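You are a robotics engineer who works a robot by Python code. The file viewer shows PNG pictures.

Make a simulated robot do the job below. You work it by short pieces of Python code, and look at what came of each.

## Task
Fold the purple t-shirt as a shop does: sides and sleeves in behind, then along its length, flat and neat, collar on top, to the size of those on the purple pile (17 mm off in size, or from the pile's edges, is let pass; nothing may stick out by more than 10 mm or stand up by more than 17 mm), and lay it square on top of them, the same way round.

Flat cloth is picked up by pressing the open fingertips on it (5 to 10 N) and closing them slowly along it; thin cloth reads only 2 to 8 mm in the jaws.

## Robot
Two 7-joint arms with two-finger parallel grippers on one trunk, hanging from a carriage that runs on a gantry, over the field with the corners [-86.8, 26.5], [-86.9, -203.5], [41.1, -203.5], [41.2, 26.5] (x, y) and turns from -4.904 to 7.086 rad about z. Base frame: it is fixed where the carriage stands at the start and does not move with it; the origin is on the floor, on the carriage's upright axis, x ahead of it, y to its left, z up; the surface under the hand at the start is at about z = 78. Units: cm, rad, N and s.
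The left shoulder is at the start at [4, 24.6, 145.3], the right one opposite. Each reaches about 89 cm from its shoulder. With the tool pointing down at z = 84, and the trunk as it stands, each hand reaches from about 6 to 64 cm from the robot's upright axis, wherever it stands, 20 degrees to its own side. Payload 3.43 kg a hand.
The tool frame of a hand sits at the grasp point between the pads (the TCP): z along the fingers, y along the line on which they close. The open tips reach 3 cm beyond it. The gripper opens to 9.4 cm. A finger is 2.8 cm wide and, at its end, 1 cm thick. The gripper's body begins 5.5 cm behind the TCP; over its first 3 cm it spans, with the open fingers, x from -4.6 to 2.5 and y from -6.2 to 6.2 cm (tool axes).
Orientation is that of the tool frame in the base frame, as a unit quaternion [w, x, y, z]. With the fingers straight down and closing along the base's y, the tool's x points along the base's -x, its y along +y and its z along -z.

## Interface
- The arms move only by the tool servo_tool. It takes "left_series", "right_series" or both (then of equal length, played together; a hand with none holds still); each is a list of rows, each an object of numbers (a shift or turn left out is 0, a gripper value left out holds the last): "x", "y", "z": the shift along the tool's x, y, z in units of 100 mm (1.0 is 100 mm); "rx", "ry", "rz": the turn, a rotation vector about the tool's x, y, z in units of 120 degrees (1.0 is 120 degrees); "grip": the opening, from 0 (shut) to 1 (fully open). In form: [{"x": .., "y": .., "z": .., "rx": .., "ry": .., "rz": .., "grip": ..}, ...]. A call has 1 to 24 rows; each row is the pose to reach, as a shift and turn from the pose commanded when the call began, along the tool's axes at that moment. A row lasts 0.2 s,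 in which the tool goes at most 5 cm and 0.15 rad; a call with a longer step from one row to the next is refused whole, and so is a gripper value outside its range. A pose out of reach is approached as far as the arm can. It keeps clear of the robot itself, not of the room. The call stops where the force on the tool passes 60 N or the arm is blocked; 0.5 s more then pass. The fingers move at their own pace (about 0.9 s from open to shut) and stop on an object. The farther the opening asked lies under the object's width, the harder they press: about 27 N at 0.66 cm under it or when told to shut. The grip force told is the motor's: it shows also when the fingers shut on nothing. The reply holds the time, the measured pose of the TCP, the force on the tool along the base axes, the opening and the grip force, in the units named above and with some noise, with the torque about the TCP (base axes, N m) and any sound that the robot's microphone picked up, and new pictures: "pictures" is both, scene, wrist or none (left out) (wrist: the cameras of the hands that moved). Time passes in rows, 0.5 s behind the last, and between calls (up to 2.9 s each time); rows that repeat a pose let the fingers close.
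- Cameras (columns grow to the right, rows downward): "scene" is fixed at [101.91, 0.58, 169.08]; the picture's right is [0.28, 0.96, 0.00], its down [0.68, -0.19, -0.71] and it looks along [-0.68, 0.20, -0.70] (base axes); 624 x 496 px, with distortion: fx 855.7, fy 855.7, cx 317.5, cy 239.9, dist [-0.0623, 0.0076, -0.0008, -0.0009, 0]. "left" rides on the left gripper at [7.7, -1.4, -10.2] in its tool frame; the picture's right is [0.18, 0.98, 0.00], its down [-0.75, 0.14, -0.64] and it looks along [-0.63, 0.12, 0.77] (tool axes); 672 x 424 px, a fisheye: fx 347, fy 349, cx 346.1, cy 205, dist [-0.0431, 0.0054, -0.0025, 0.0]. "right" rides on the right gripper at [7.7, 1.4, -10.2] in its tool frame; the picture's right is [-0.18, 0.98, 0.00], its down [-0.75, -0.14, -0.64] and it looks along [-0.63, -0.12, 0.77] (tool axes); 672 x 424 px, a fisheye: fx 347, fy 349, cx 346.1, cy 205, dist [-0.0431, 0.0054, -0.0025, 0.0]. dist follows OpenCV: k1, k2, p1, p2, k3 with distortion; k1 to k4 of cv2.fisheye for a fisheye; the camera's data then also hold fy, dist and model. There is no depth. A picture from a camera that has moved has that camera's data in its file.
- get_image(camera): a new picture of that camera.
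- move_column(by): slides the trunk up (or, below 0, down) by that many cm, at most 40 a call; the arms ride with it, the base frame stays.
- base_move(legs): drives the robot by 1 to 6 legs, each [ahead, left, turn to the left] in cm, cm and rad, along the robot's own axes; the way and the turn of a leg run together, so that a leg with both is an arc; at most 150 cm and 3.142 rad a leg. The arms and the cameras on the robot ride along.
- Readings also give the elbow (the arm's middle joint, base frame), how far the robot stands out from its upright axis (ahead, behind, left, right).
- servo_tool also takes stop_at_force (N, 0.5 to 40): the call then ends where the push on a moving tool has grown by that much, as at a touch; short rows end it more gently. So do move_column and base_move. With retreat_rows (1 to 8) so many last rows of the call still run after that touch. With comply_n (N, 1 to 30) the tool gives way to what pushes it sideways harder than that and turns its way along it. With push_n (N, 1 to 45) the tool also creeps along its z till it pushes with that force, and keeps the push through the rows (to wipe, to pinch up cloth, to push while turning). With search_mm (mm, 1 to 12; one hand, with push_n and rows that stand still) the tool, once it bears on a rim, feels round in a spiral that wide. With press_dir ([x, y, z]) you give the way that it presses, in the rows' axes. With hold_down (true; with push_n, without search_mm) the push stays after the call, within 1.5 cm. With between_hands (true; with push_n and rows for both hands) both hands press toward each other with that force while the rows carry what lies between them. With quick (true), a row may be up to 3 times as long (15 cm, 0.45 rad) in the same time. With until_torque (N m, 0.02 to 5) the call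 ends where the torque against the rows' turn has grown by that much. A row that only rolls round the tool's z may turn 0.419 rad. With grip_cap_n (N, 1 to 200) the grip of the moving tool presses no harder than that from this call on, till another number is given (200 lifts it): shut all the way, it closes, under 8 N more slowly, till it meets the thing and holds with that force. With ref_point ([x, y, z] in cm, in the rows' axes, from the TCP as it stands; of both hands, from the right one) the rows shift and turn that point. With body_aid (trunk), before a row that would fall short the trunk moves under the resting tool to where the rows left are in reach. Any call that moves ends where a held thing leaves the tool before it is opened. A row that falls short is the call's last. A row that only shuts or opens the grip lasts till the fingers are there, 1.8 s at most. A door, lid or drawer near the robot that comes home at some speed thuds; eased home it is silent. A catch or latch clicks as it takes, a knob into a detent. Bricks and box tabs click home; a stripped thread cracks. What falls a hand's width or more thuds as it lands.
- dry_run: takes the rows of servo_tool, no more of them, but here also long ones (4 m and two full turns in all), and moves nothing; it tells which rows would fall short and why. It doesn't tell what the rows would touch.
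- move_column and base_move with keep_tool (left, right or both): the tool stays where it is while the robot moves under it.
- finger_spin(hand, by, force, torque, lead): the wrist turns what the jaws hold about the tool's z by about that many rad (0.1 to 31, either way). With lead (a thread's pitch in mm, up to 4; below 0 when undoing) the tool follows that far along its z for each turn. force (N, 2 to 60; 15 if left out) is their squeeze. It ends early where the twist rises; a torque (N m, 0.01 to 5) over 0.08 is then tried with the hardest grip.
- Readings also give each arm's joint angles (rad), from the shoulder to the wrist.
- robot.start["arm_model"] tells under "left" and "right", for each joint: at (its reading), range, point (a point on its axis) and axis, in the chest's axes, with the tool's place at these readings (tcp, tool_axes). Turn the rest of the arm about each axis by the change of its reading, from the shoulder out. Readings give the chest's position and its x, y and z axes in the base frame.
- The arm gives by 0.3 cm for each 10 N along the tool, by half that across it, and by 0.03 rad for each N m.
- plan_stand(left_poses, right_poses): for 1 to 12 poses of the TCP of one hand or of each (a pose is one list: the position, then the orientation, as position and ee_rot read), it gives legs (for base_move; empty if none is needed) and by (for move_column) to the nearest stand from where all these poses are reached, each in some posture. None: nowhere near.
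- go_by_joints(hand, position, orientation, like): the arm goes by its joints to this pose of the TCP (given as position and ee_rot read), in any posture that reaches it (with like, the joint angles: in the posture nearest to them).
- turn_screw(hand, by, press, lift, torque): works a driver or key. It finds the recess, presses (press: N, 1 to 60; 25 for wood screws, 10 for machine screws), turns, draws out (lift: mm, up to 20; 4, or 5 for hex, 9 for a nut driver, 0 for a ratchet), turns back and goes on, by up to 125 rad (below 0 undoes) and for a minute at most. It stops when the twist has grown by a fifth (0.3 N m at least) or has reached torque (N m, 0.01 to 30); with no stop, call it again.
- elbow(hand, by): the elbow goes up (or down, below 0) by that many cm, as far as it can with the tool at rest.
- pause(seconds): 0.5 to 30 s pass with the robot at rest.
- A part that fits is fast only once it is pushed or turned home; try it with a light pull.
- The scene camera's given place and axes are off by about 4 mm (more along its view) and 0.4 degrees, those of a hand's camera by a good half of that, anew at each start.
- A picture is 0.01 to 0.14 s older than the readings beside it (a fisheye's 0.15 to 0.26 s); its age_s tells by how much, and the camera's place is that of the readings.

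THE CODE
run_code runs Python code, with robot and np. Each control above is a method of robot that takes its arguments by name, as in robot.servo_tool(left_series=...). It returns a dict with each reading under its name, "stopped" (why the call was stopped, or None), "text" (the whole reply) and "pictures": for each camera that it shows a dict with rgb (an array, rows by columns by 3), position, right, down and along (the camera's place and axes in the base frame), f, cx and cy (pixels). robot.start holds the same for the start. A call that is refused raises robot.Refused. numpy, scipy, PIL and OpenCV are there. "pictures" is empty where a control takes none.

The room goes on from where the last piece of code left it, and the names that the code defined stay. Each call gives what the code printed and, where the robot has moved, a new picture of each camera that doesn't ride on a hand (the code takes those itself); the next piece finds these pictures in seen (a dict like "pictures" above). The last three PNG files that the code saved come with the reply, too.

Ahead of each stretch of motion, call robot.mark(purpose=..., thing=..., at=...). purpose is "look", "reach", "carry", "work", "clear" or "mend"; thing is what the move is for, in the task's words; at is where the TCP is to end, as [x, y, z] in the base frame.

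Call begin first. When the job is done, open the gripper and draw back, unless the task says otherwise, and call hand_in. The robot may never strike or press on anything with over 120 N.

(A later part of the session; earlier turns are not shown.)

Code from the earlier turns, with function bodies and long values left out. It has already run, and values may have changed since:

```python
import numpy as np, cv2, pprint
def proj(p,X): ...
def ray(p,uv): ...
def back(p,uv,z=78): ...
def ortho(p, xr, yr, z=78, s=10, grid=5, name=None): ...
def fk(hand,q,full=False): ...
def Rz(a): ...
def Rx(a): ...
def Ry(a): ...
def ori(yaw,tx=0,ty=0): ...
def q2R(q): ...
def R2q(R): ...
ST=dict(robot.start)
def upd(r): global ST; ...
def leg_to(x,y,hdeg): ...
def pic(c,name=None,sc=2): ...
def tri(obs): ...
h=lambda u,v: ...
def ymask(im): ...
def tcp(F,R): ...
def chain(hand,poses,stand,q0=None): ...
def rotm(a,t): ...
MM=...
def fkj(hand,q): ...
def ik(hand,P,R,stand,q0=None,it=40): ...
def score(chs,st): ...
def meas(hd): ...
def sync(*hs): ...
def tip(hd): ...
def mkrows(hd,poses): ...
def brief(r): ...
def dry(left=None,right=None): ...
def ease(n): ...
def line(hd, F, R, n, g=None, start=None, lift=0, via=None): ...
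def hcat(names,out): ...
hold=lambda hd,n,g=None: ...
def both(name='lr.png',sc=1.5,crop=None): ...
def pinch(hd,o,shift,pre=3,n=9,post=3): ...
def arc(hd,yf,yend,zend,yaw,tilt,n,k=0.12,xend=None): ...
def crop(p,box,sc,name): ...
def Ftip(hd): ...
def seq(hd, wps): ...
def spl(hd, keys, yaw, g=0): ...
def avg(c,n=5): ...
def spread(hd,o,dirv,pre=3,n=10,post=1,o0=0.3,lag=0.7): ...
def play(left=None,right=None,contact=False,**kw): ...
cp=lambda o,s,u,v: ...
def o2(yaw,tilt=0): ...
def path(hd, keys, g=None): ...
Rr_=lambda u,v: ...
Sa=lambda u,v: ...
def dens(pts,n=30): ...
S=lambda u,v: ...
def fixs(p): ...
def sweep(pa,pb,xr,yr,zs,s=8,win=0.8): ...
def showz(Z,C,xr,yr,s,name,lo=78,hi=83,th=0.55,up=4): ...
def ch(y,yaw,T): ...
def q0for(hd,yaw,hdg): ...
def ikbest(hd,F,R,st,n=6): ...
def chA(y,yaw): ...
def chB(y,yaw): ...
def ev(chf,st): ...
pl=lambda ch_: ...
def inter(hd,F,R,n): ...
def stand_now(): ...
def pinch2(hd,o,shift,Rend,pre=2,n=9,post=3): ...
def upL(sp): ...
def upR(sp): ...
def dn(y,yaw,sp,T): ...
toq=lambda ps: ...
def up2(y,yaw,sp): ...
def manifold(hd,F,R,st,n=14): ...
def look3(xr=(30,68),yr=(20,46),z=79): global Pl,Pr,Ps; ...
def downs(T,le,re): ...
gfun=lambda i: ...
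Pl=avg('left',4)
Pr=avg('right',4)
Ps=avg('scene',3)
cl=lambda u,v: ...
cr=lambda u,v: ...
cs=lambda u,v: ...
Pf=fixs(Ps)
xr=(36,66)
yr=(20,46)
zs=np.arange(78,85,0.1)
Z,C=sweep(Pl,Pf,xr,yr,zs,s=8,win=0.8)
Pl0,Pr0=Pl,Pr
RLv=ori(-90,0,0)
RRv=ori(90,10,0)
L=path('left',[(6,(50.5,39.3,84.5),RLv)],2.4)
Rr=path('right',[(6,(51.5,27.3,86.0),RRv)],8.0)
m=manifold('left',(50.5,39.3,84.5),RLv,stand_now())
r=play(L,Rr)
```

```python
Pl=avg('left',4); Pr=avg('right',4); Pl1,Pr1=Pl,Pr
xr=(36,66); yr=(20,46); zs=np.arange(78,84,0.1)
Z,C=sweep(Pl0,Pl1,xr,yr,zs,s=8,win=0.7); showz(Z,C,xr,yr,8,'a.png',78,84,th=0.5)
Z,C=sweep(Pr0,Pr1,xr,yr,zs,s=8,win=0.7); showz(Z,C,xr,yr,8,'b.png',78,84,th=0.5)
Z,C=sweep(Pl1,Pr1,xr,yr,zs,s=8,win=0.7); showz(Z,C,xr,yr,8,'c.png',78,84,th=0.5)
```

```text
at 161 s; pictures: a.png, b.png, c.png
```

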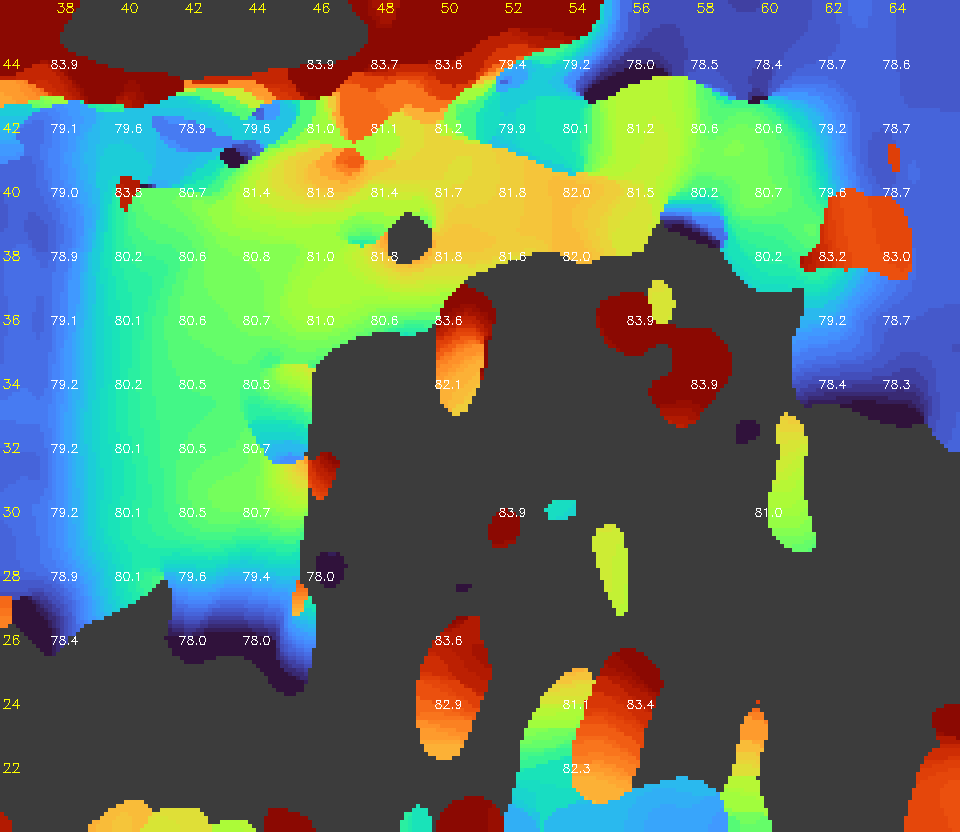

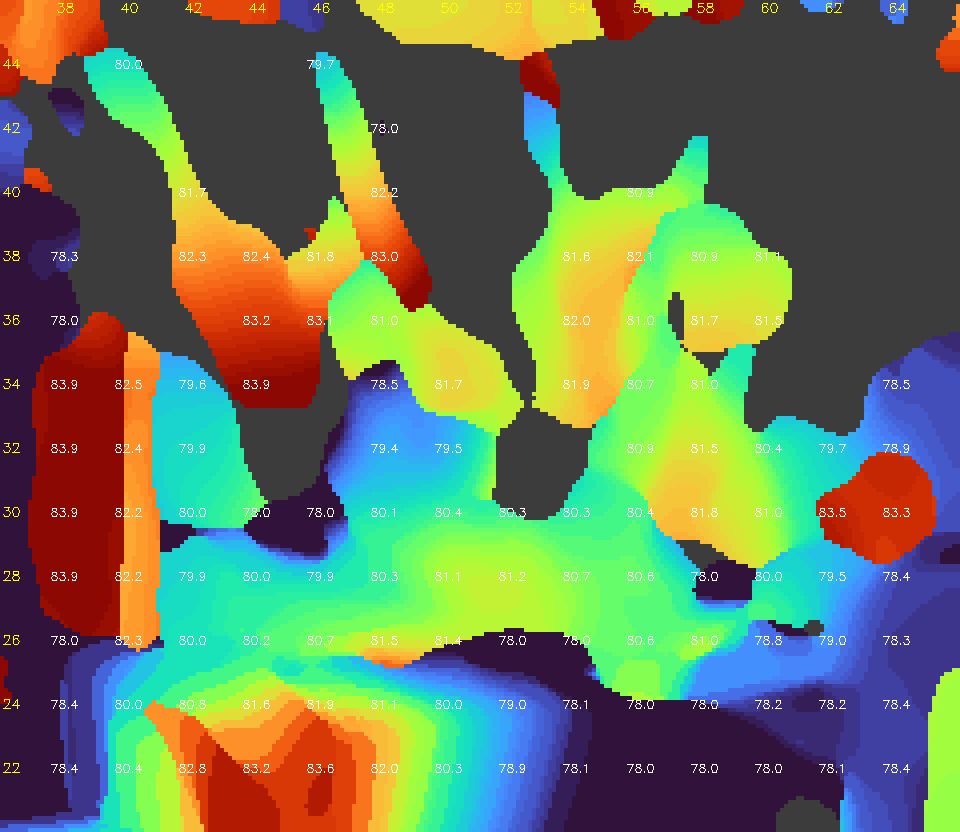

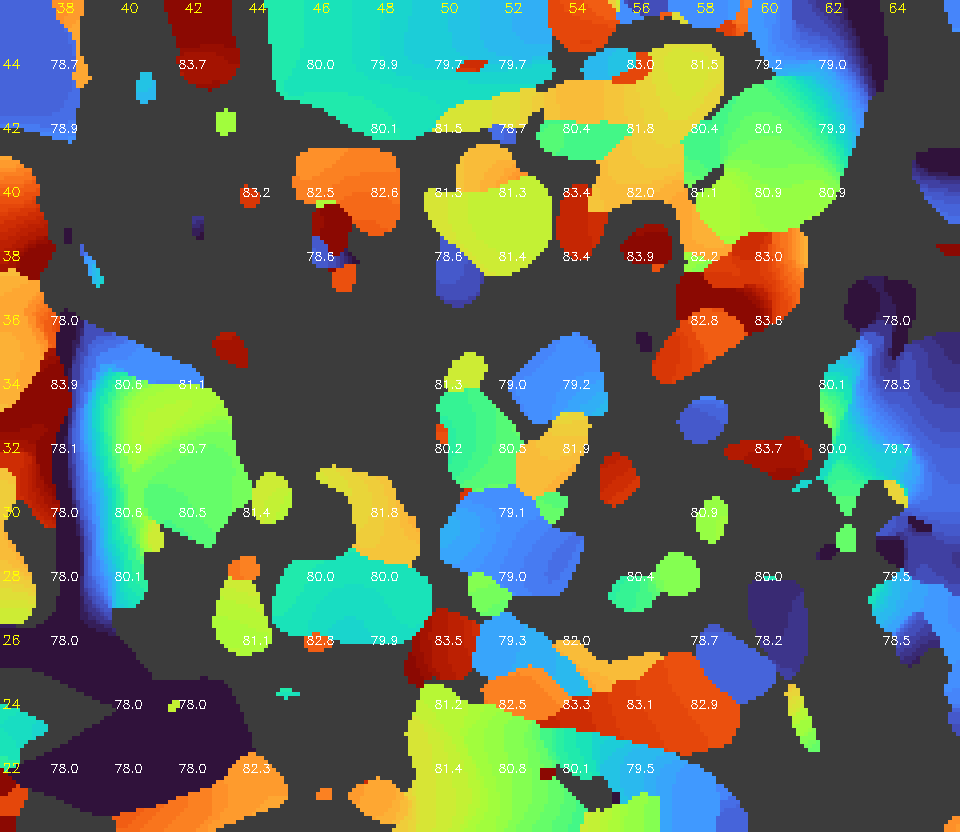

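```python
robot.mark(purpose='work',thing='purple t-shirt',at=[52,38.8,82.6])
L=path('left',[(3,(52.0,38.8,82.2),RLv)],2.4)
r=play(L,None)
L=line('left',(52.0,38.8,79.0),RLv,8,2.4)
r=play(L,None,stop_at_force=8)
look3((34,70),(18,48),80.5)
```

```text
t 162.0 stopped None
  left tip [52.06 38.82 82.21] z-axis [ 0. -0. -1.] F [0.5, -0.6, 1.4] w 2.36 gf 0.2 q [1.107, 0.576, -2.091, 1.618, -0.796, -0.415, 0.22]
  right tip [51.42 27.34 86.08] z-axis [-0.    0.18 -0.98] F [0.2, -1.1, -2.2] w 8.03 gf 0.1 q [0.171, 0.07, -1.11, 1.541, -0.613, -1.342, 0.913]
  > left joints allow a turn about the tool's z of: [3.491, -5.585]
  > stops so far: 1
t 164.4 stopped stopped in row 8 (left hand): the force on the tool changed by as much as was asked; the commanded pose now lies on the row's line, as far along as the tool got
  left tip [51.99 38.73 79.41] z-axis [ 0. -0. -1.] F [-1.2, -1.5, 5.2] w 2.38 gf 0.1 q [1.068, 0.529, -2.124, 1.524, -0.73, -0.389, 0.187]
  right tip [51.45 27.34 86.07] z-axis [-0.    0.18 -0.98] F [-0.8, -0.1, -0.8] w 8.03 gf 0.0 q [0.171, 0.07, -1.11, 1.541, -0.613, -1.342, 0.913]
  > left joints allow a turn about the tool's z of: [3.491, -5.411]
  > stops so far: 1
  > stopped in row 8 (left hand): the force on the tool changed by as much as was asked; the commanded pose now lies on the row's line, as far along as the tool got
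at 164 s; pictures: scene, ab2.png, lr.png, c1.png
```

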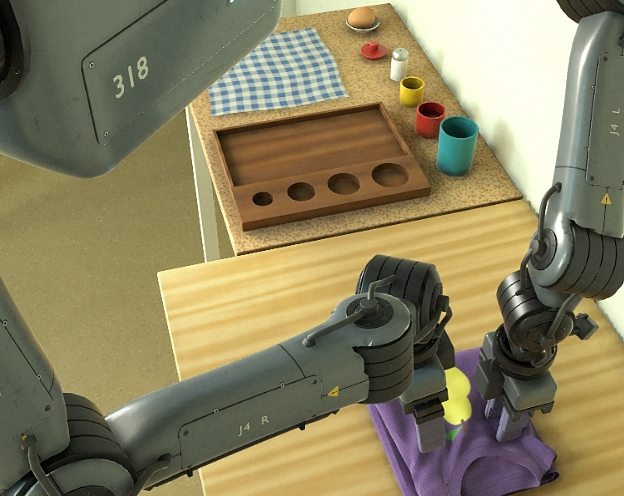

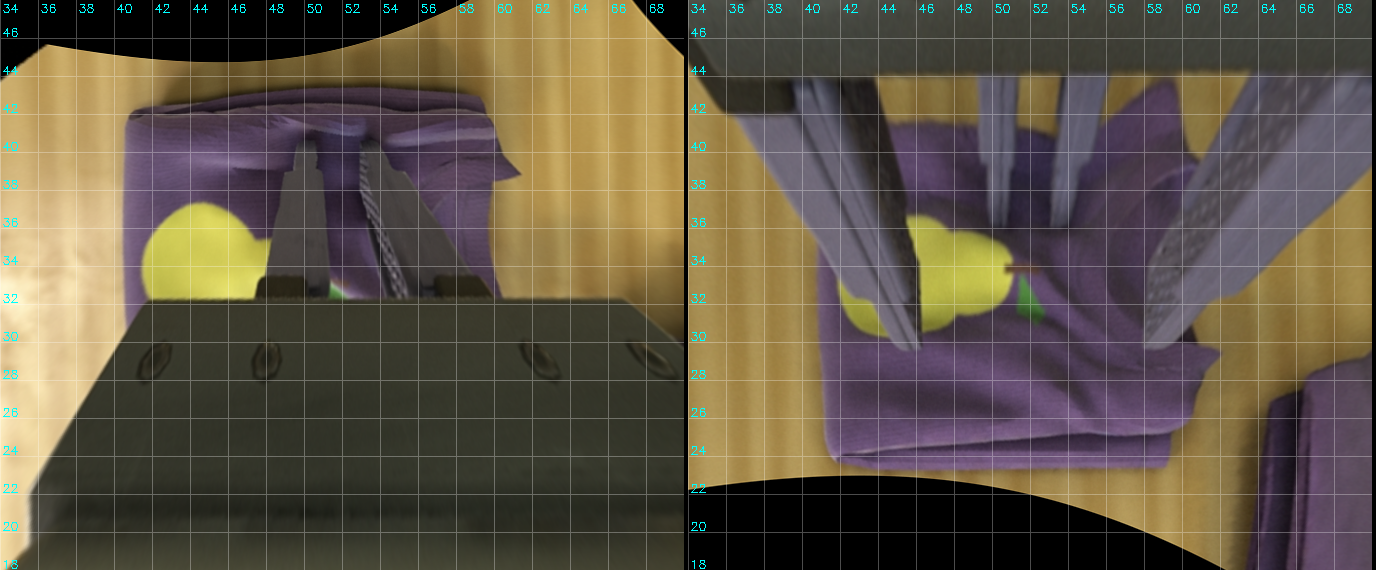

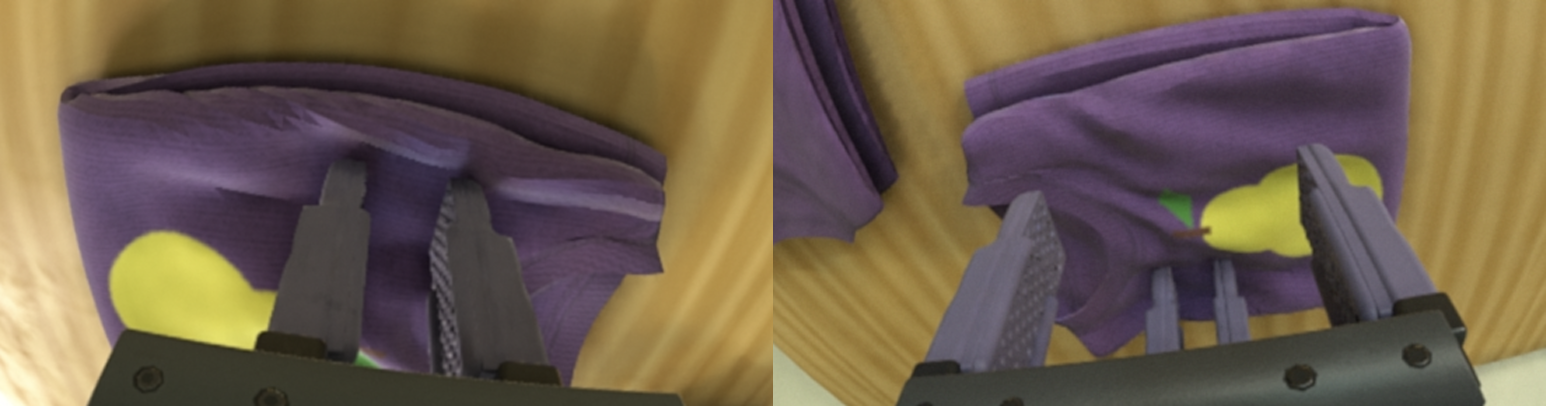

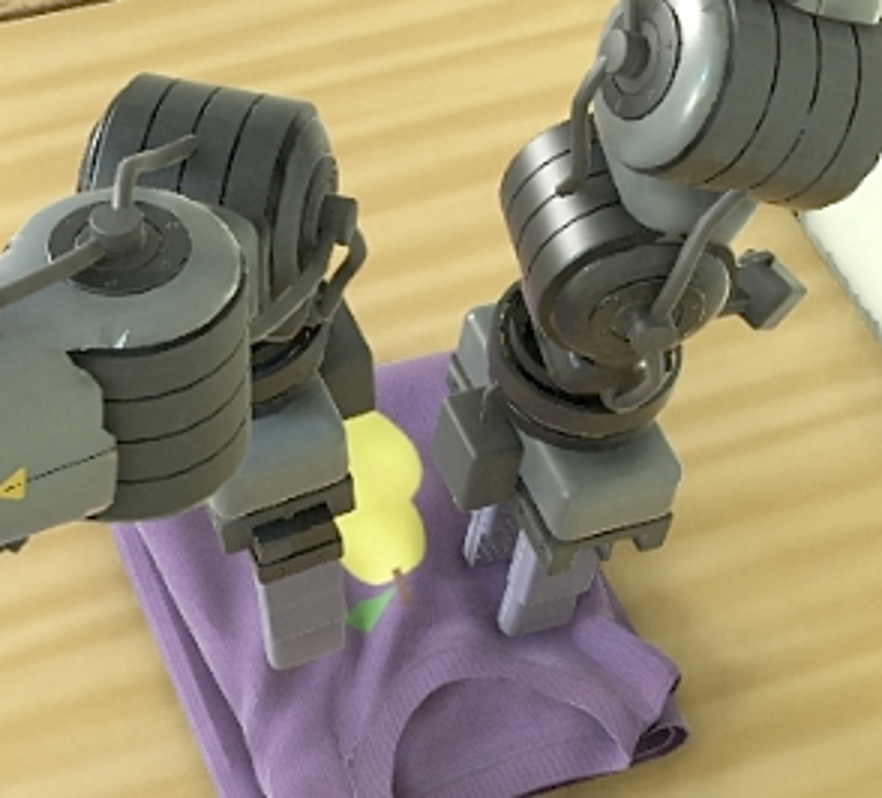

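```python
robot.mark(purpose='reach',thing='purple t-shirt',at=[50.5,39.3,87.5])
L=path('left',[(3,(51.9,38.8,82.6),RLv),(6,(50.5,39.3,84.5),RLv)],lambda i:2.4 if i<3 else 8.0)
r=play(L,None)
look3((34,70),(18,48),80.5)
Pl2=avg('left',4); Pr2=avg('right',4)
```

```text
t 166.0 stopped None
  left tip [50.54 39.25 84.35] z-axis [ 0.    0.01 -1.  ] F [0.6, -0.8, -1.0] w 8.03 gf 0.0 q [1.15, 0.635, -2.1, 1.716, -0.826, -0.442, 0.244]
  right tip [51.46 27.3  86.07] z-axis [-0.    0.18 -0.98] F [-0.4, -0.1, 0.6] w 8.03 gf 0.1 q [0.169, 0.07, -1.11, 1.541, -0.613, -1.342, 0.913]
  > left joints allow a turn about the tool's z of: [3.491, -3.142]
  > stops so far: 1
at 166 s; pictures: scene, ab2.png, lr.png, c1.png
```

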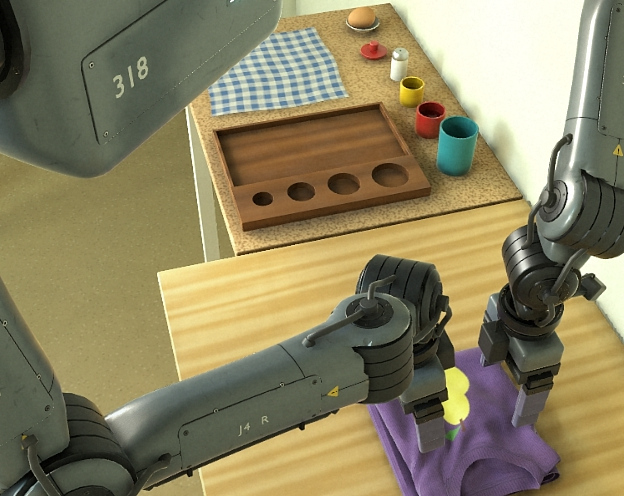

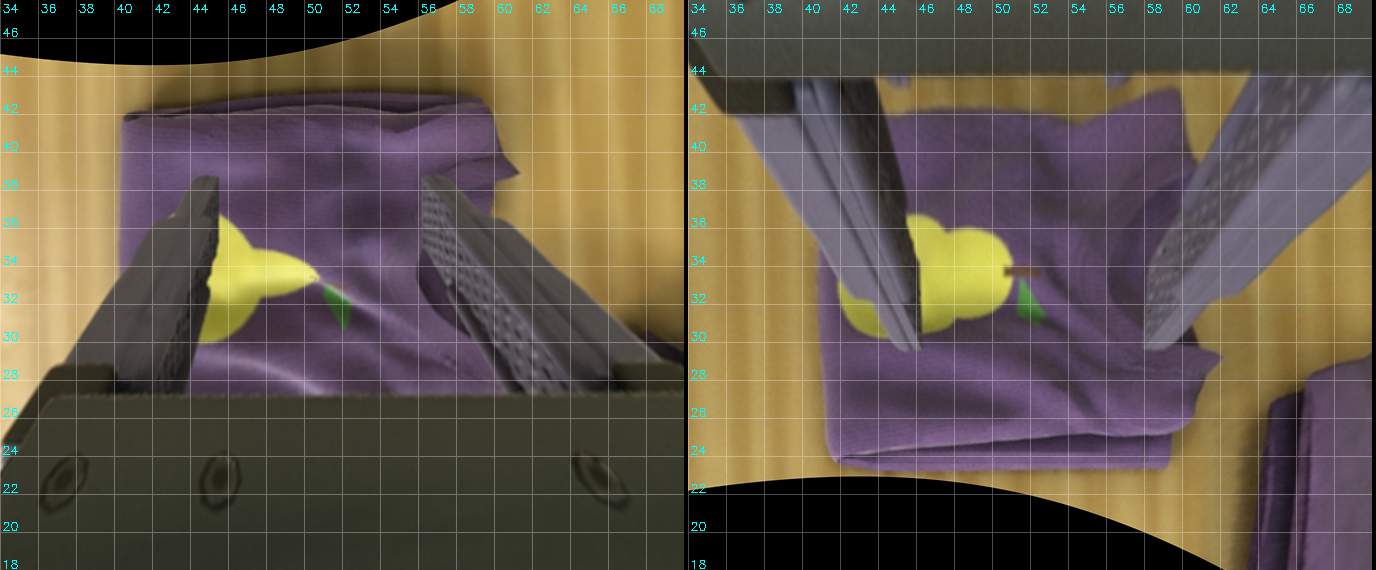

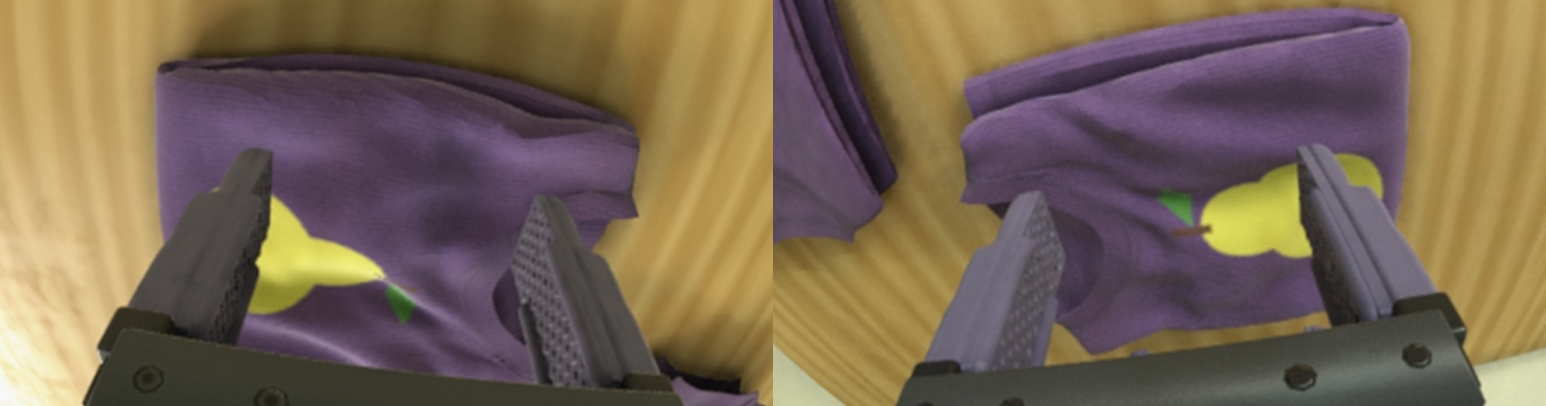

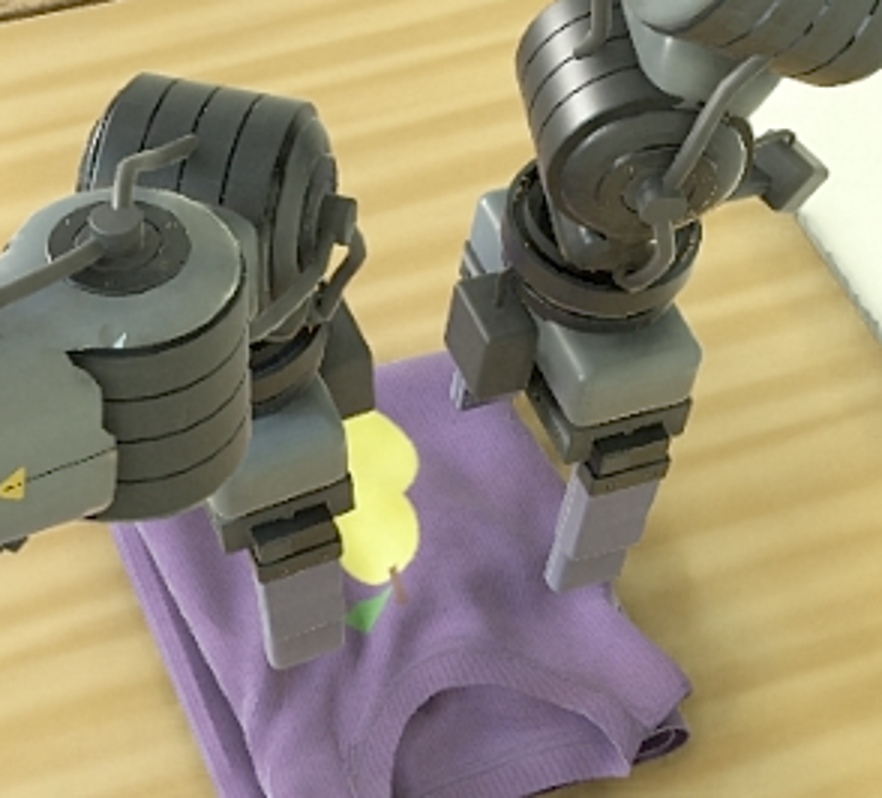

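```python
print(ST['trunk travel left (down, up)'],ST['stands out'],ST['robot x, y, heading'])
from scipy.interpolate import PchipInterpolator
C0=np.array([51.0,33.5]); C1=np.array([76.0,42.3]); TH=84.5
def slide_pose(s):
    th=TH*PchipInterpolator([0,.5,1],[0,.55,1])(s)
    c=np.array([PchipInterpolator([0,.25,.6,1],[C0[0],54.0,64.5,C1[0]])(s),PchipInterpolator([0,.25,.6,1],[C0[1],38.5,42.8,C1[1]])(s)])
    return c,float(th)
pk=np.array([[-11,-9.3],[9.3,-9.4],[11.2,-4.5],[10.2,5.3],[9.2,9.3],[-11.2,8.8]])
pile=np.array([[63.7,8.8],[65.2,27.7],[70,28.9],[79.6,28.1],[83.4,25.4],[81.5,6.5]],np.float32)
for s in np.linspace(0,1,11):
    c,th=slide_pose(s); Q=pk@Rz(th)[:2,:2].T+c
    E=np.vstack([Q[i]+(Q[(i+1)%6]-Q[i])*t for i in range(6) for t in np.linspace(0,1,20)])
    print(round(s,1),c,round(th),'pile gap',round(min(-cv2.pointPolygonTest(pile,(float(e[0]),float(e[1])),True) for e in E),1),'ymax',Q[:,1].max().round(1))
def hand_at(s,F0,R0_):
    c,th=slide_pose(s); F=np.r_[(np.array(F0[:2])-C0)@Rz(th)[:2,:2].T+c,F0[2]]; return F,Rz(th)@R0_
for st in [(41,1.2,43.6,145),(41,2,52,135),(41,3,56,133),(41,5,58,133),(41,6,62,135)]:
    print(st)
    for hd,F0,R_ in(('left',(50.5,39.3,79.3),RLv),('right',(51.4,27.3,79.2),RRv)):
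        q=np.array(ST[hd+'_joint angles']); lo,hi=MM[hd]['rg'].T; out=[]
        for s in np.linspace(0,1,6):
            F,R=hand_at(s,F0,R_); q,e,a,pts=ik(hd,tcp(F,R),R,st,q,it=60)
            out.append(f'e{e:.1f} m{np.min(np.minimum(q-lo,hi-q)):.2f} j4 {q[3]:.2f} j6 {q[5]:.2f} j7 {q[6]:.1f}')
        print('  ',hd,' | '.join(out))
    print('   elbow ymax',manifold('left',(50.5,39.3,84.5),RLv,st,n=3)[:,1].max())
```

```text
[-76.7, 1.4] [43.0, 9.0, 51.0, 32.0] [40.22, 1.28, 0.761]
0.0 [51.  33.5] 0 pile gap 3.3 ymax 42.8
0.1 [51.82 35.73] 10 pile gap 2.6 ymax 46.5
0.2 [53.19 37.67] 20 pile gap 4.0 ymax 49.5
0.3 [55.02 39.3 ] 29 pile gap 5.7 ymax 51.9
0.4 [57.87 40.95] 38 pile gap 5.6 ymax 53.9
0.5 [61.26 42.26] 46 pile gap 3.6 ymax 55.3
0.6 [64.5 42.8] 55 pile gap 0.6 ymax 55.7
0.7 [67.42 42.79] 63 pile gap -0.1 ymax 55.2
0.8 [70.31 42.74] 70 pile gap 0.8 ymax 54.5
0.9 [73.17 42.59] 78 pile gap 1.8 ymax 53.7
1.0 [76.  42.3] 84 pile gap 2.7 ymax 53.0
(41, 1.2, 43.6, 145)
   left e0.0 m0.50 j4 1.57 j6 -0.44 j7 0.1 | e0.0 m0.59 j4 1.50 j6 -0.40 j7 0.4 | e0.0 m0.63 j4 1.37 j6 -0.35 j7 0.6 | e0.0 m0.56 j4 1.18 j6 -0.32 j7 0.8 | e0.0 m0.50 j4 0.99 j6 -0.33 j7 1.1 | e0.0 m0.48 j4 0.71 j6 -0.29 j7 1.3
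   right e0.0 m0.46 j4 1.32 j6 -1.14 j7 0.9 | e0.0 m0.38 j4 1.12 j6 -0.97 j7 0.7 | e0.0 m0.30 j4 0.81 j6 -0.74 j7 0.4 | e0.0 m0.14 j4 0.48 j6 -0.98 j7 -0.7 | e1.9 m0.00 j4 0.03 j6 -0.93 j7 -1.7 | e5.2 m0.00 j4 0.03 j6 -1.01 j7 -2.0
   elbow ymax 53.079135619343354
(41, 2, 52, 135)
   left e0.0 m0.49 j4 1.80 j6 -0.39 j7 0.3 | e0.0 m0.50 j4 1.72 j6 -0.34 j7 0.5 | e0.0 m0.50 j4 1.59 j6 -0.25 j7 0.8 | e0.0 m0.50 j4 1.41 j6 -0.15 j7 1.1 | e0.0 m0.49 j4 1.25 j6 -0.08 j7 1.4 | e0.0 m0.40 j4 1.03 j6 0.00 j7 1.7
   right e0.0 m0.52 j4 1.74 j6 -1.48 j7 1.0 | e0.0 m0.40 j4 1.58 j6 -1.43 j7 0.7 | e0.0 m0.29 j4 1.41 j6 -1.44 j7 0.1 | e0.0 m0.25 j4 1.16 j6 -1.43 j7 -0.3 | e0.0 m0.29 j4 0.90 j6 -1.38 j7 -0.7 | e0.0 m0.35 j4 0.52 j6 -1.21 j7 -1.0
   elbow ymax 53.213192190951965
(41, 3, 56, 133)
   left e0.0 m0.46 j4 1.82 j6 -0.35 j7 0.3 | e0.0 m0.48 j4 1.74 j6 -0.30 j7 0.6 | e0.0 m0.48 j4 1.61 j6 -0.21 j7 0.9 | e0.0 m0.48 j4 1.42 j6 -0.11 j7 1.2 | e0.0 m0.46 j4 1.26 j6 -0.04 j7 1.5 | e0.0 m0.31 j4 1.02 j6 0.03 j7 1.7
   right e0.0 m0.46 j4 1.85 j6 -1.55 j7 1.0 | e0.0 m0.39 j4 1.75 j6 -1.54 j7 0.4 | e0.0 m0.24 j4 1.59 j6 -1.57 j7 -0.1 | e0.0 m0.19 j4 1.37 j6 -1.60 j7 -0.5 | e0.0 m0.22 j4 1.16 j6 -1.61 j7 -0.8 | e0.0 m0.32 j4 0.89 j6 -1.54 j7 -1.1
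   elbow ymax 53.04141840466875
(41, 5, 58, 133)
   left e0.0 m0.45 j4 1.82 j6 -0.36 j7 0.4 | e0.0 m0.47 j4 1.75 j6 -0.31 j7 0.6 | e0.0 m0.47 j4 1.62 j6 -0.23 j7 0.9 | e0.0 m0.47 j4 1.43 j6 -0.12 j7 1.2 | e0.0 m0.44 j4 1.26 j6 -0.06 j7 1.5 | e0.0 m0.26 j4 1.01 j6 0.01 j7 1.7
   right e0.0 m0.46 j4 1.92 j6 -1.55 j7 1.0 | e0.0 m0.44 j4 1.83 j6 -1.54 j7 0.5 | e0.0 m0.27 j4 1.71 j6 -1.58 j7 -0.2 | e0.0 m0.18 j4 1.55 j6 -1.64 j7 -0.8 | e0.0 m0.19 j4 1.37 j6 -1.67 j7 -1.2 | e0.0 m0.28 j4 1.07 j6 -1.65 j7 -1.2
   elbow ymax 54.09883890280324
(41, 6, 62, 135)
   left e0.0 m0.46 j4 1.73 j6 -0.37 j7 0.3 | e0.0 m0.48 j4 1.66 j6 -0.31 j7 0.6 | e0.0 m0.48 j4 1.52 j6 -0.23 j7 0.9 | e0.0 m0.47 j4 1.32 j6 -0.13 j7 1.1 | e0.0 m0.34 j4 1.12 j6 -0.08 j7 1.4 | e0.0 m0.14 j4 0.83 j6 -0.04 j7 1.5
   right e0.0 m0.53 j4 1.93 j6 -1.48 j7 1.1 | e0.0 m0.53 j4 1.83 j6 -1.45 j7 0.7 | e0.0 m0.33 j4 1.70 j6 -1.51 j7 0.0 | e0.0 m0.22 j4 1.53 j6 -1.59 j7 -0.5 | e0.0 m0.23 j4 1.36 j6 -1.64 j7 -0.9 | e0.0 m0.31 j4 1.15 j6 -1.64 j7 -1.2
   elbow ymax 53.25726160644162
at 166 s; pictures: none, as the robot has not moved
```

```python
C1=np.array([76.0,42.0])
def slide_pose(s):
    th=TH*PchipInterpolator([0,.3,.6,1],[0,.40,.78,1])(s)
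    c=np.array([PchipInterpolator([0,.25,.6,1],[C0[0],53.5,63.0,C1[0]])(s),PchipInterpolator([0,.25,.6,1],[C0[1],38.5,43.6,C1[1]])(s)])
    return c,float(th)
for s in np.linspace(0,1,11):
    c,th=slide_pose(s); Q=pk@Rz(th)[:2,:2].T+c
    E=np.vstack([Q[i]+(Q[(i+1)%6]-Q[i])*t for i in range(6) for t in np.linspace(0,1,20)])
    print(round(s,1),c,round(th),'pile gap',round(min(-cv2.pointPolygonTest(pile,(float(e[0]),float(e[1])),True) for e in E),1),'ymax',Q[:,1].max().round(1))
for st in [(41,3,56,141),(41,4.5,58,141),(41,6,61,142),(41,8,66,142)]:
    print(st)
    for hd,F0,yw,t0,t1 in(('left',(50.5,39.3,79.3),-90,0,-14),('right',(51.4,27.3,79.2),90,14,0)):
        q=np.array(ST[hd+'_joint angles']); lo,hi=MM[hd]['rg'].T; out=[]
        for s in np.linspace(0,1,6):
            F,R=hand_at(s,F0,ori(yw,t0+(t1-t0)*s,0)); q,e,a,pts=ik(hd,tcp(F,R),R,st,q,it=60)
            out.append(f'e{e:.1f} m{np.min(np.minimum(q-lo,hi-q)):.2f} j4 {q[3]:.2f} j6 {q[5]:.2f} j7 {q[6]:.1f}')
        print('  ',hd,' | '.join(out))
    print('   elbow ymax',manifold('left',(50.5,39.3,84.5),RLv,st,n=3)[:,1].max())
```

```text
0.0 [51.  33.5] 0 pile gap 3.3 ymax 42.8
0.1 [51.64 35.65] 11 pile gap 2.6 ymax 46.6
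0.2 [52.81 37.61] 23 pile gap 4.6 ymax 49.7
0.3 [54.37 39.41] 34 pile gap 6.4 ymax 52.3
0.4 [56.85 41.34] 46 pile gap 6.2 ymax 54.4
0.5 [59.9  42.94] 57 pile gap 3.4 ymax 55.7
0.6 [63.  43.6] 66 pile gap 1.6 ymax 55.8
0.7 [66.03 43.58] 72 pile gap 1.5 ymax 55.2
0.8 [69.21 43.4 ] 78 pile gap 2.3 ymax 54.5
0.9 [72.53 42.92] 82 pile gap 2.7 ymax 53.8
1.0 [76. 42.] 84 pile gap 2.4 ymax 52.7
(41, 3, 56, 141)
   left e0.0 m0.50 j4 1.58 j6 -0.40 j7 0.2 | e0.0 m0.57 j4 1.51 j6 -0.33 j7 0.4 | e0.0 m0.57 j4 1.41 j6 -0.29 j7 0.7 | e0.0 m0.57 j4 1.29 j6 -0.31 j7 0.9 | e0.0 m0.59 j4 1.18 j6 -0.35 j7 1.1 | e0.0 m0.52 j4 1.00 j6 -0.36 j7 1.2
   right e0.0 m0.69 j4 1.66 j6 -1.23 j7 1.1 | e0.0 m0.60 j4 1.49 j6 -1.14 j7 0.8 | e0.0 m0.46 j4 1.22 j6 -1.11 j7 0.3 | e0.0 m0.41 j4 0.89 j6 -1.07 j7 -0.2 | e0.0 m0.42 j4 0.69 j6 -1.01 j7 -0.5 | e0.0 m0.48 j4 0.57 j6 -0.92 j7 -0.7
   elbow ymax 51.67487225113914
(41, 4.5, 58, 141)
   left e0.0 m0.50 j4 1.57 j6 -0.42 j7 0.2 | e0.0 m0.55 j4 1.51 j6 -0.35 j7 0.4 | e0.0 m0.55 j4 1.41 j6 -0.32 j7 0.7 | e0.0 m0.56 j4 1.29 j6 -0.33 j7 0.9 | e0.0 m0.58 j4 1.17 j6 -0.37 j7 1.1 | e0.0 m0.48 j4 0.99 j6 -0.39 j7 1.2
   right e0.0 m0.75 j4 1.72 j6 -1.24 j7 1.1 | e0.0 m0.65 j4 1.56 j6 -1.14 j7 0.9 | e0.0 m0.44 j4 1.31 j6 -1.14 j7 0.3 | e0.0 m0.43 j4 1.04 j6 -1.20 j7 -0.3 | e0.0 m0.46 j4 0.88 j6 -1.16 j7 -0.6 | e0.0 m0.50 j4 0.79 j6 -1.10 j7 -0.8
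   elbow ymax 52.24018031072352
(41, 6, 61, 142)
   left e0.0 m0.50 j4 1.52 j6 -0.43 j7 0.1 | e0.0 m0.55 j4 1.46 j6 -0.37 j7 0.4 | e0.0 m0.54 j4 1.36 j6 -0.33 j7 0.6 | e0.0 m0.55 j4 1.24 j6 -0.35 j7 0.9 | e0.0 m0.57 j4 1.11 j6 -0.39 j7 1.1 | e0.0 m0.40 j4 0.90 j6 -0.45 j7 1.0
   right e0.0 m0.78 j4 1.74 j6 -1.21 j7 1.1 | e0.0 m0.70 j4 1.61 j6 -1.10 j7 0.9 | e0.0 m0.41 j4 1.37 j6 -0.96 j7 0.6 | e0.0 m0.36 j4 1.10 j6 -0.62 j7 0.4 | e0.0 m0.44 j4 0.98 j6 -0.30 j7 0.3 | e0.0 m0.49 j4 0.92 j6 -0.17 j7 0.2
   elbow ymax 52.17253305120306
(41, 8, 66, 142)
   left e0.0 m0.50 j4 1.49 j6 -0.43 j7 0.1 | e0.0 m0.51 j4 1.42 j6 -0.38 j7 0.4 | e0.0 m0.51 j4 1.33 j6 -0.36 j7 0.6 | e0.0 m0.53 j4 1.19 j6 -0.38 j7 0.9 | e0.0 m0.47 j4 1.05 j6 -0.44 j7 1.0 | e0.0 m0.29 j4 0.83 j6 -0.54 j7 0.9
   right e0.0 m0.70 j4 1.81 j6 -1.22 j7 1.2 | e0.0 m0.75 j4 1.71 j6 -1.09 j7 1.0 | e0.0 m0.43 j4 1.51 j6 -0.86 j7 0.8 | e0.0 m0.45 j4 1.31 j6 -0.47 j7 0.7 | e0.0 m0.49 j4 1.21 j6 -0.30 j7 0.5 | e0.0 m0.51 j4 1.15 j6 -0.24 j7 0.3
   elbow ymax 51.980030263113
at 166 s; pictures: none, as the robot has not moved
```

```python
robot.mark(purpose='reach',thing='purple t-shirt',at=[50.5,39.3,82.4])
r=upd(robot.base_move(legs=[leg_to(40.9,5.5,60)],keep_tool='both')); sync(); brief(r); print(r['left_elbow'],r['robot x, y, heading'])
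if not r['stopped']:
    r=upd(robot.move_column(by=-2.6)); sync(); brief(r); print(r['left_elbow'],stand_now())
```

```text
t 169.0 stopped None
  left tip [50.41 39.36 84.38] z-axis [-0.  0. -1.] F [-0.6, 0.1, 0.4] w 8.03 gf 0.1 q [1.14, 0.309, -2.075, 1.58, -0.934, -0.419, 0.194]
  right tip [51.36 27.37 86.1 ] z-axis [-0.    0.18 -0.98] F [0.1, 0.8, -1.4] w 8.03 gf 0.0 q [0.049, 0.318, -1.072, 1.799, -0.487, -1.365, 1.058]
  > stops so far: 1
[29.6, 50.6, 130.3] [40.8, 5.64, 1.045]
t 170.0 stopped None
  left tip [50.41 39.35 81.84] z-axis [-0.  0. -1.] F [0.1, -1.0, 1.0] w 8.03 gf 0.1 q [1.14, 0.311, -2.072, 1.581, -0.937, -0.421, 0.195]
  right tip [51.35 27.38 83.53] z-axis [-0.    0.18 -0.98] F [-1.7, 0.1, 0.0] w 8.03 gf 0.0 q [0.049, 0.318, -1.073, 1.801, -0.483, -1.365, 1.054]
  > stops so far: 1
[29.5, 50.6, 127.7] (40.8, 5.46, np.float64(59.96586698629988), 142.88)
at 170 s; pictures: scene
```

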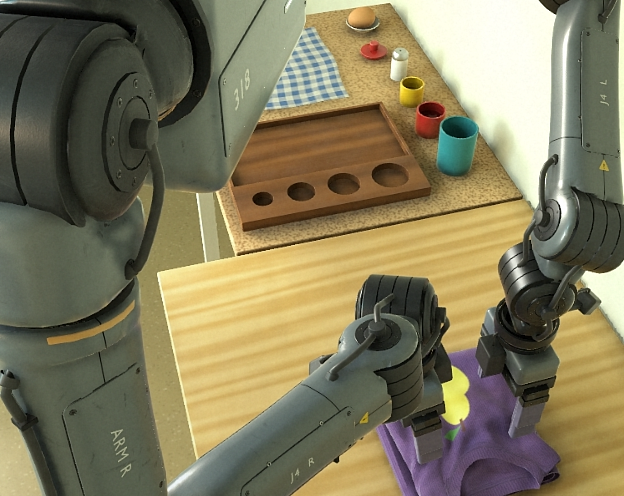

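```python
FL0=np.array([50.7,39.2,79.3]); FR0=np.array([51.0,28.2,79.6])
def slide_rows(ss,FL0,FR0,tl0=0,tl1=-12,tr0=12,tr1=2,g=None):
    L=[];Rr=[]
    for s in ss:
        tl=tl0+(tl1-tl0)*s; tr=tr0+(tr1-tr0)*s
        F,R=hand_at(s,FL0,ori(-90,tl,0)); F[2]+=1.3*(abs(np.sin(np.radians(tl)))-abs(np.sin(np.radians(tl0)))); L.append((tcp(F,R),R,g))
        F,R=hand_at(s,FR0,ori(90,tr,0)); F[2]+=1.3*(abs(np.sin(np.radians(tr)))-abs(np.sin(np.radians(tr0)))); Rr.append((tcp(F,R),R,g))
    return L,Rr
L,Rr=slide_rows(np.linspace(0,1,22),FL0,FR0)
dry(L,Rr)
look3((34,70),(18,48),80.5)
```

```text
every row is in reach
at 170 s; pictures: scene, ab2.png, lr.png, c1.png
```

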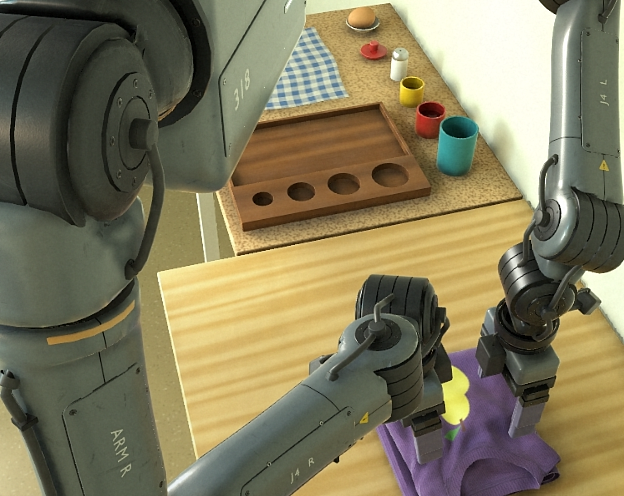

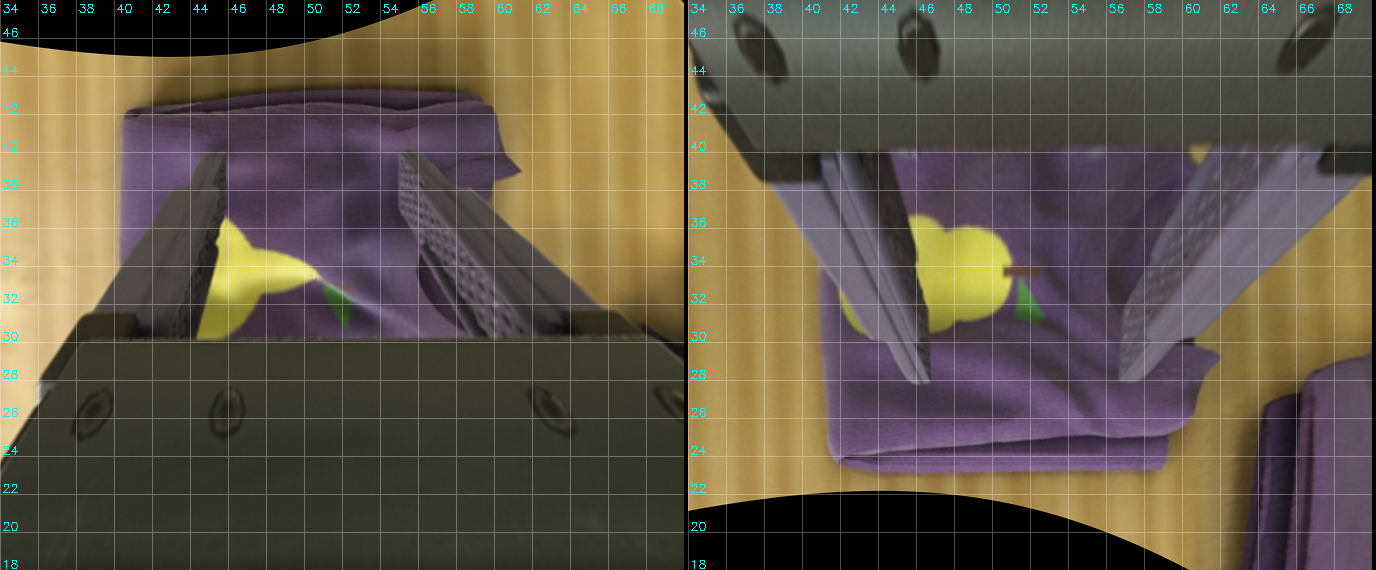

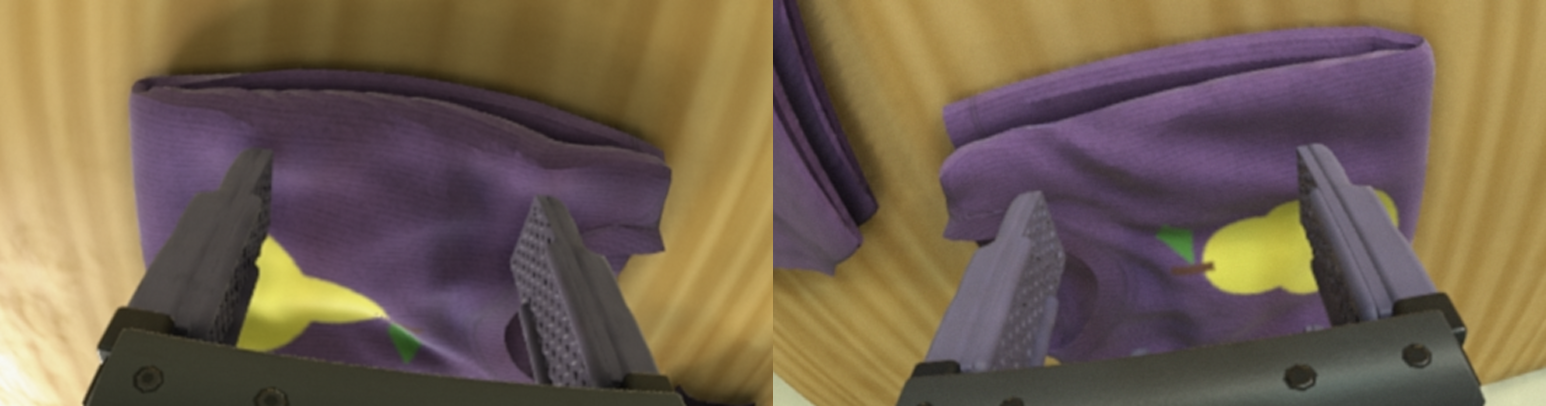

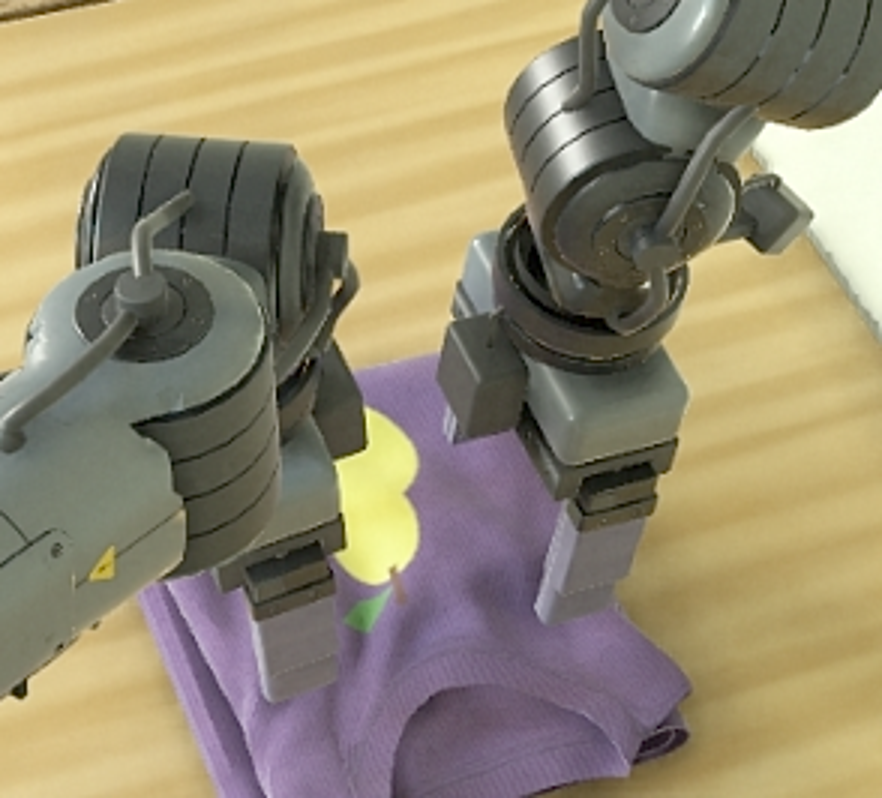

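```python
robot.mark(purpose='reach',thing='purple t-shirt',at=[50.7,39.2,82.3])
L=path('left',[(2,(50.6,39.2,81.2),RLv),(5,(50.7,39.2,79.7),RLv)]); 
Rr=path('right',[(2,(51.1,28.3,81.8),ori(90,12,0)),(5,(51.0,28.1,79.9),ori(90,12,0))])
r=play(L,Rr)
r=play(hold('left',6),hold('right',6),push_n=6)
look3((34,70),(18,48),80)
Pl3,Pr3=Pl,Pr
```

```text
t 171.5 stopped None
  left tip [50.72 39.2  79.63] z-axis [-0.  0. -1.] F [-0.8, 0.4, 2.0] w 8.02 gf 0.1 q [1.098, 0.281, -2.084, 1.503, -0.895, -0.414, 0.152]
  right tip [51.01 28.1  79.89] z-axis [ 0.    0.21 -0.98] F [-0.6, -1.0, 0.2] w 8.03 gf 0.0 q [0.157, 0.333, -1.244, 1.681, -0.34, -1.237, 1.08]
  > left joints allow a turn about the tool's z of: [3.491, -5.76]
  > right joints allow a turn about the tool's z of: [3.142, -5.934]
  > stops so far: 1
t 173.0 stopped None
  left tip [50.74 39.24 79.2 ] z-axis [-0.  0. -1.] F [-1.4, -0.9, 3.4] w 8.02 gf 0.1 q [1.091, 0.276, -2.087, 1.487, -0.887, -0.412, 0.143]
  right tip [51.   28.28 79.15] z-axis [ 0.    0.21 -0.98] F [0.1, -1.1, 3.0] w 8.03 gf 0.0 q [0.164, 0.326, -1.255, 1.651, -0.328, -1.216, 1.077]
  > left joints allow a turn about the tool's z of: [3.491, -5.76]
  > right joints allow a turn about the tool's z of: [2.967, -5.76]
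  > stops so far: 1
at 173 s; pictures: scene, ab2.png, lr.png, c1.png
```

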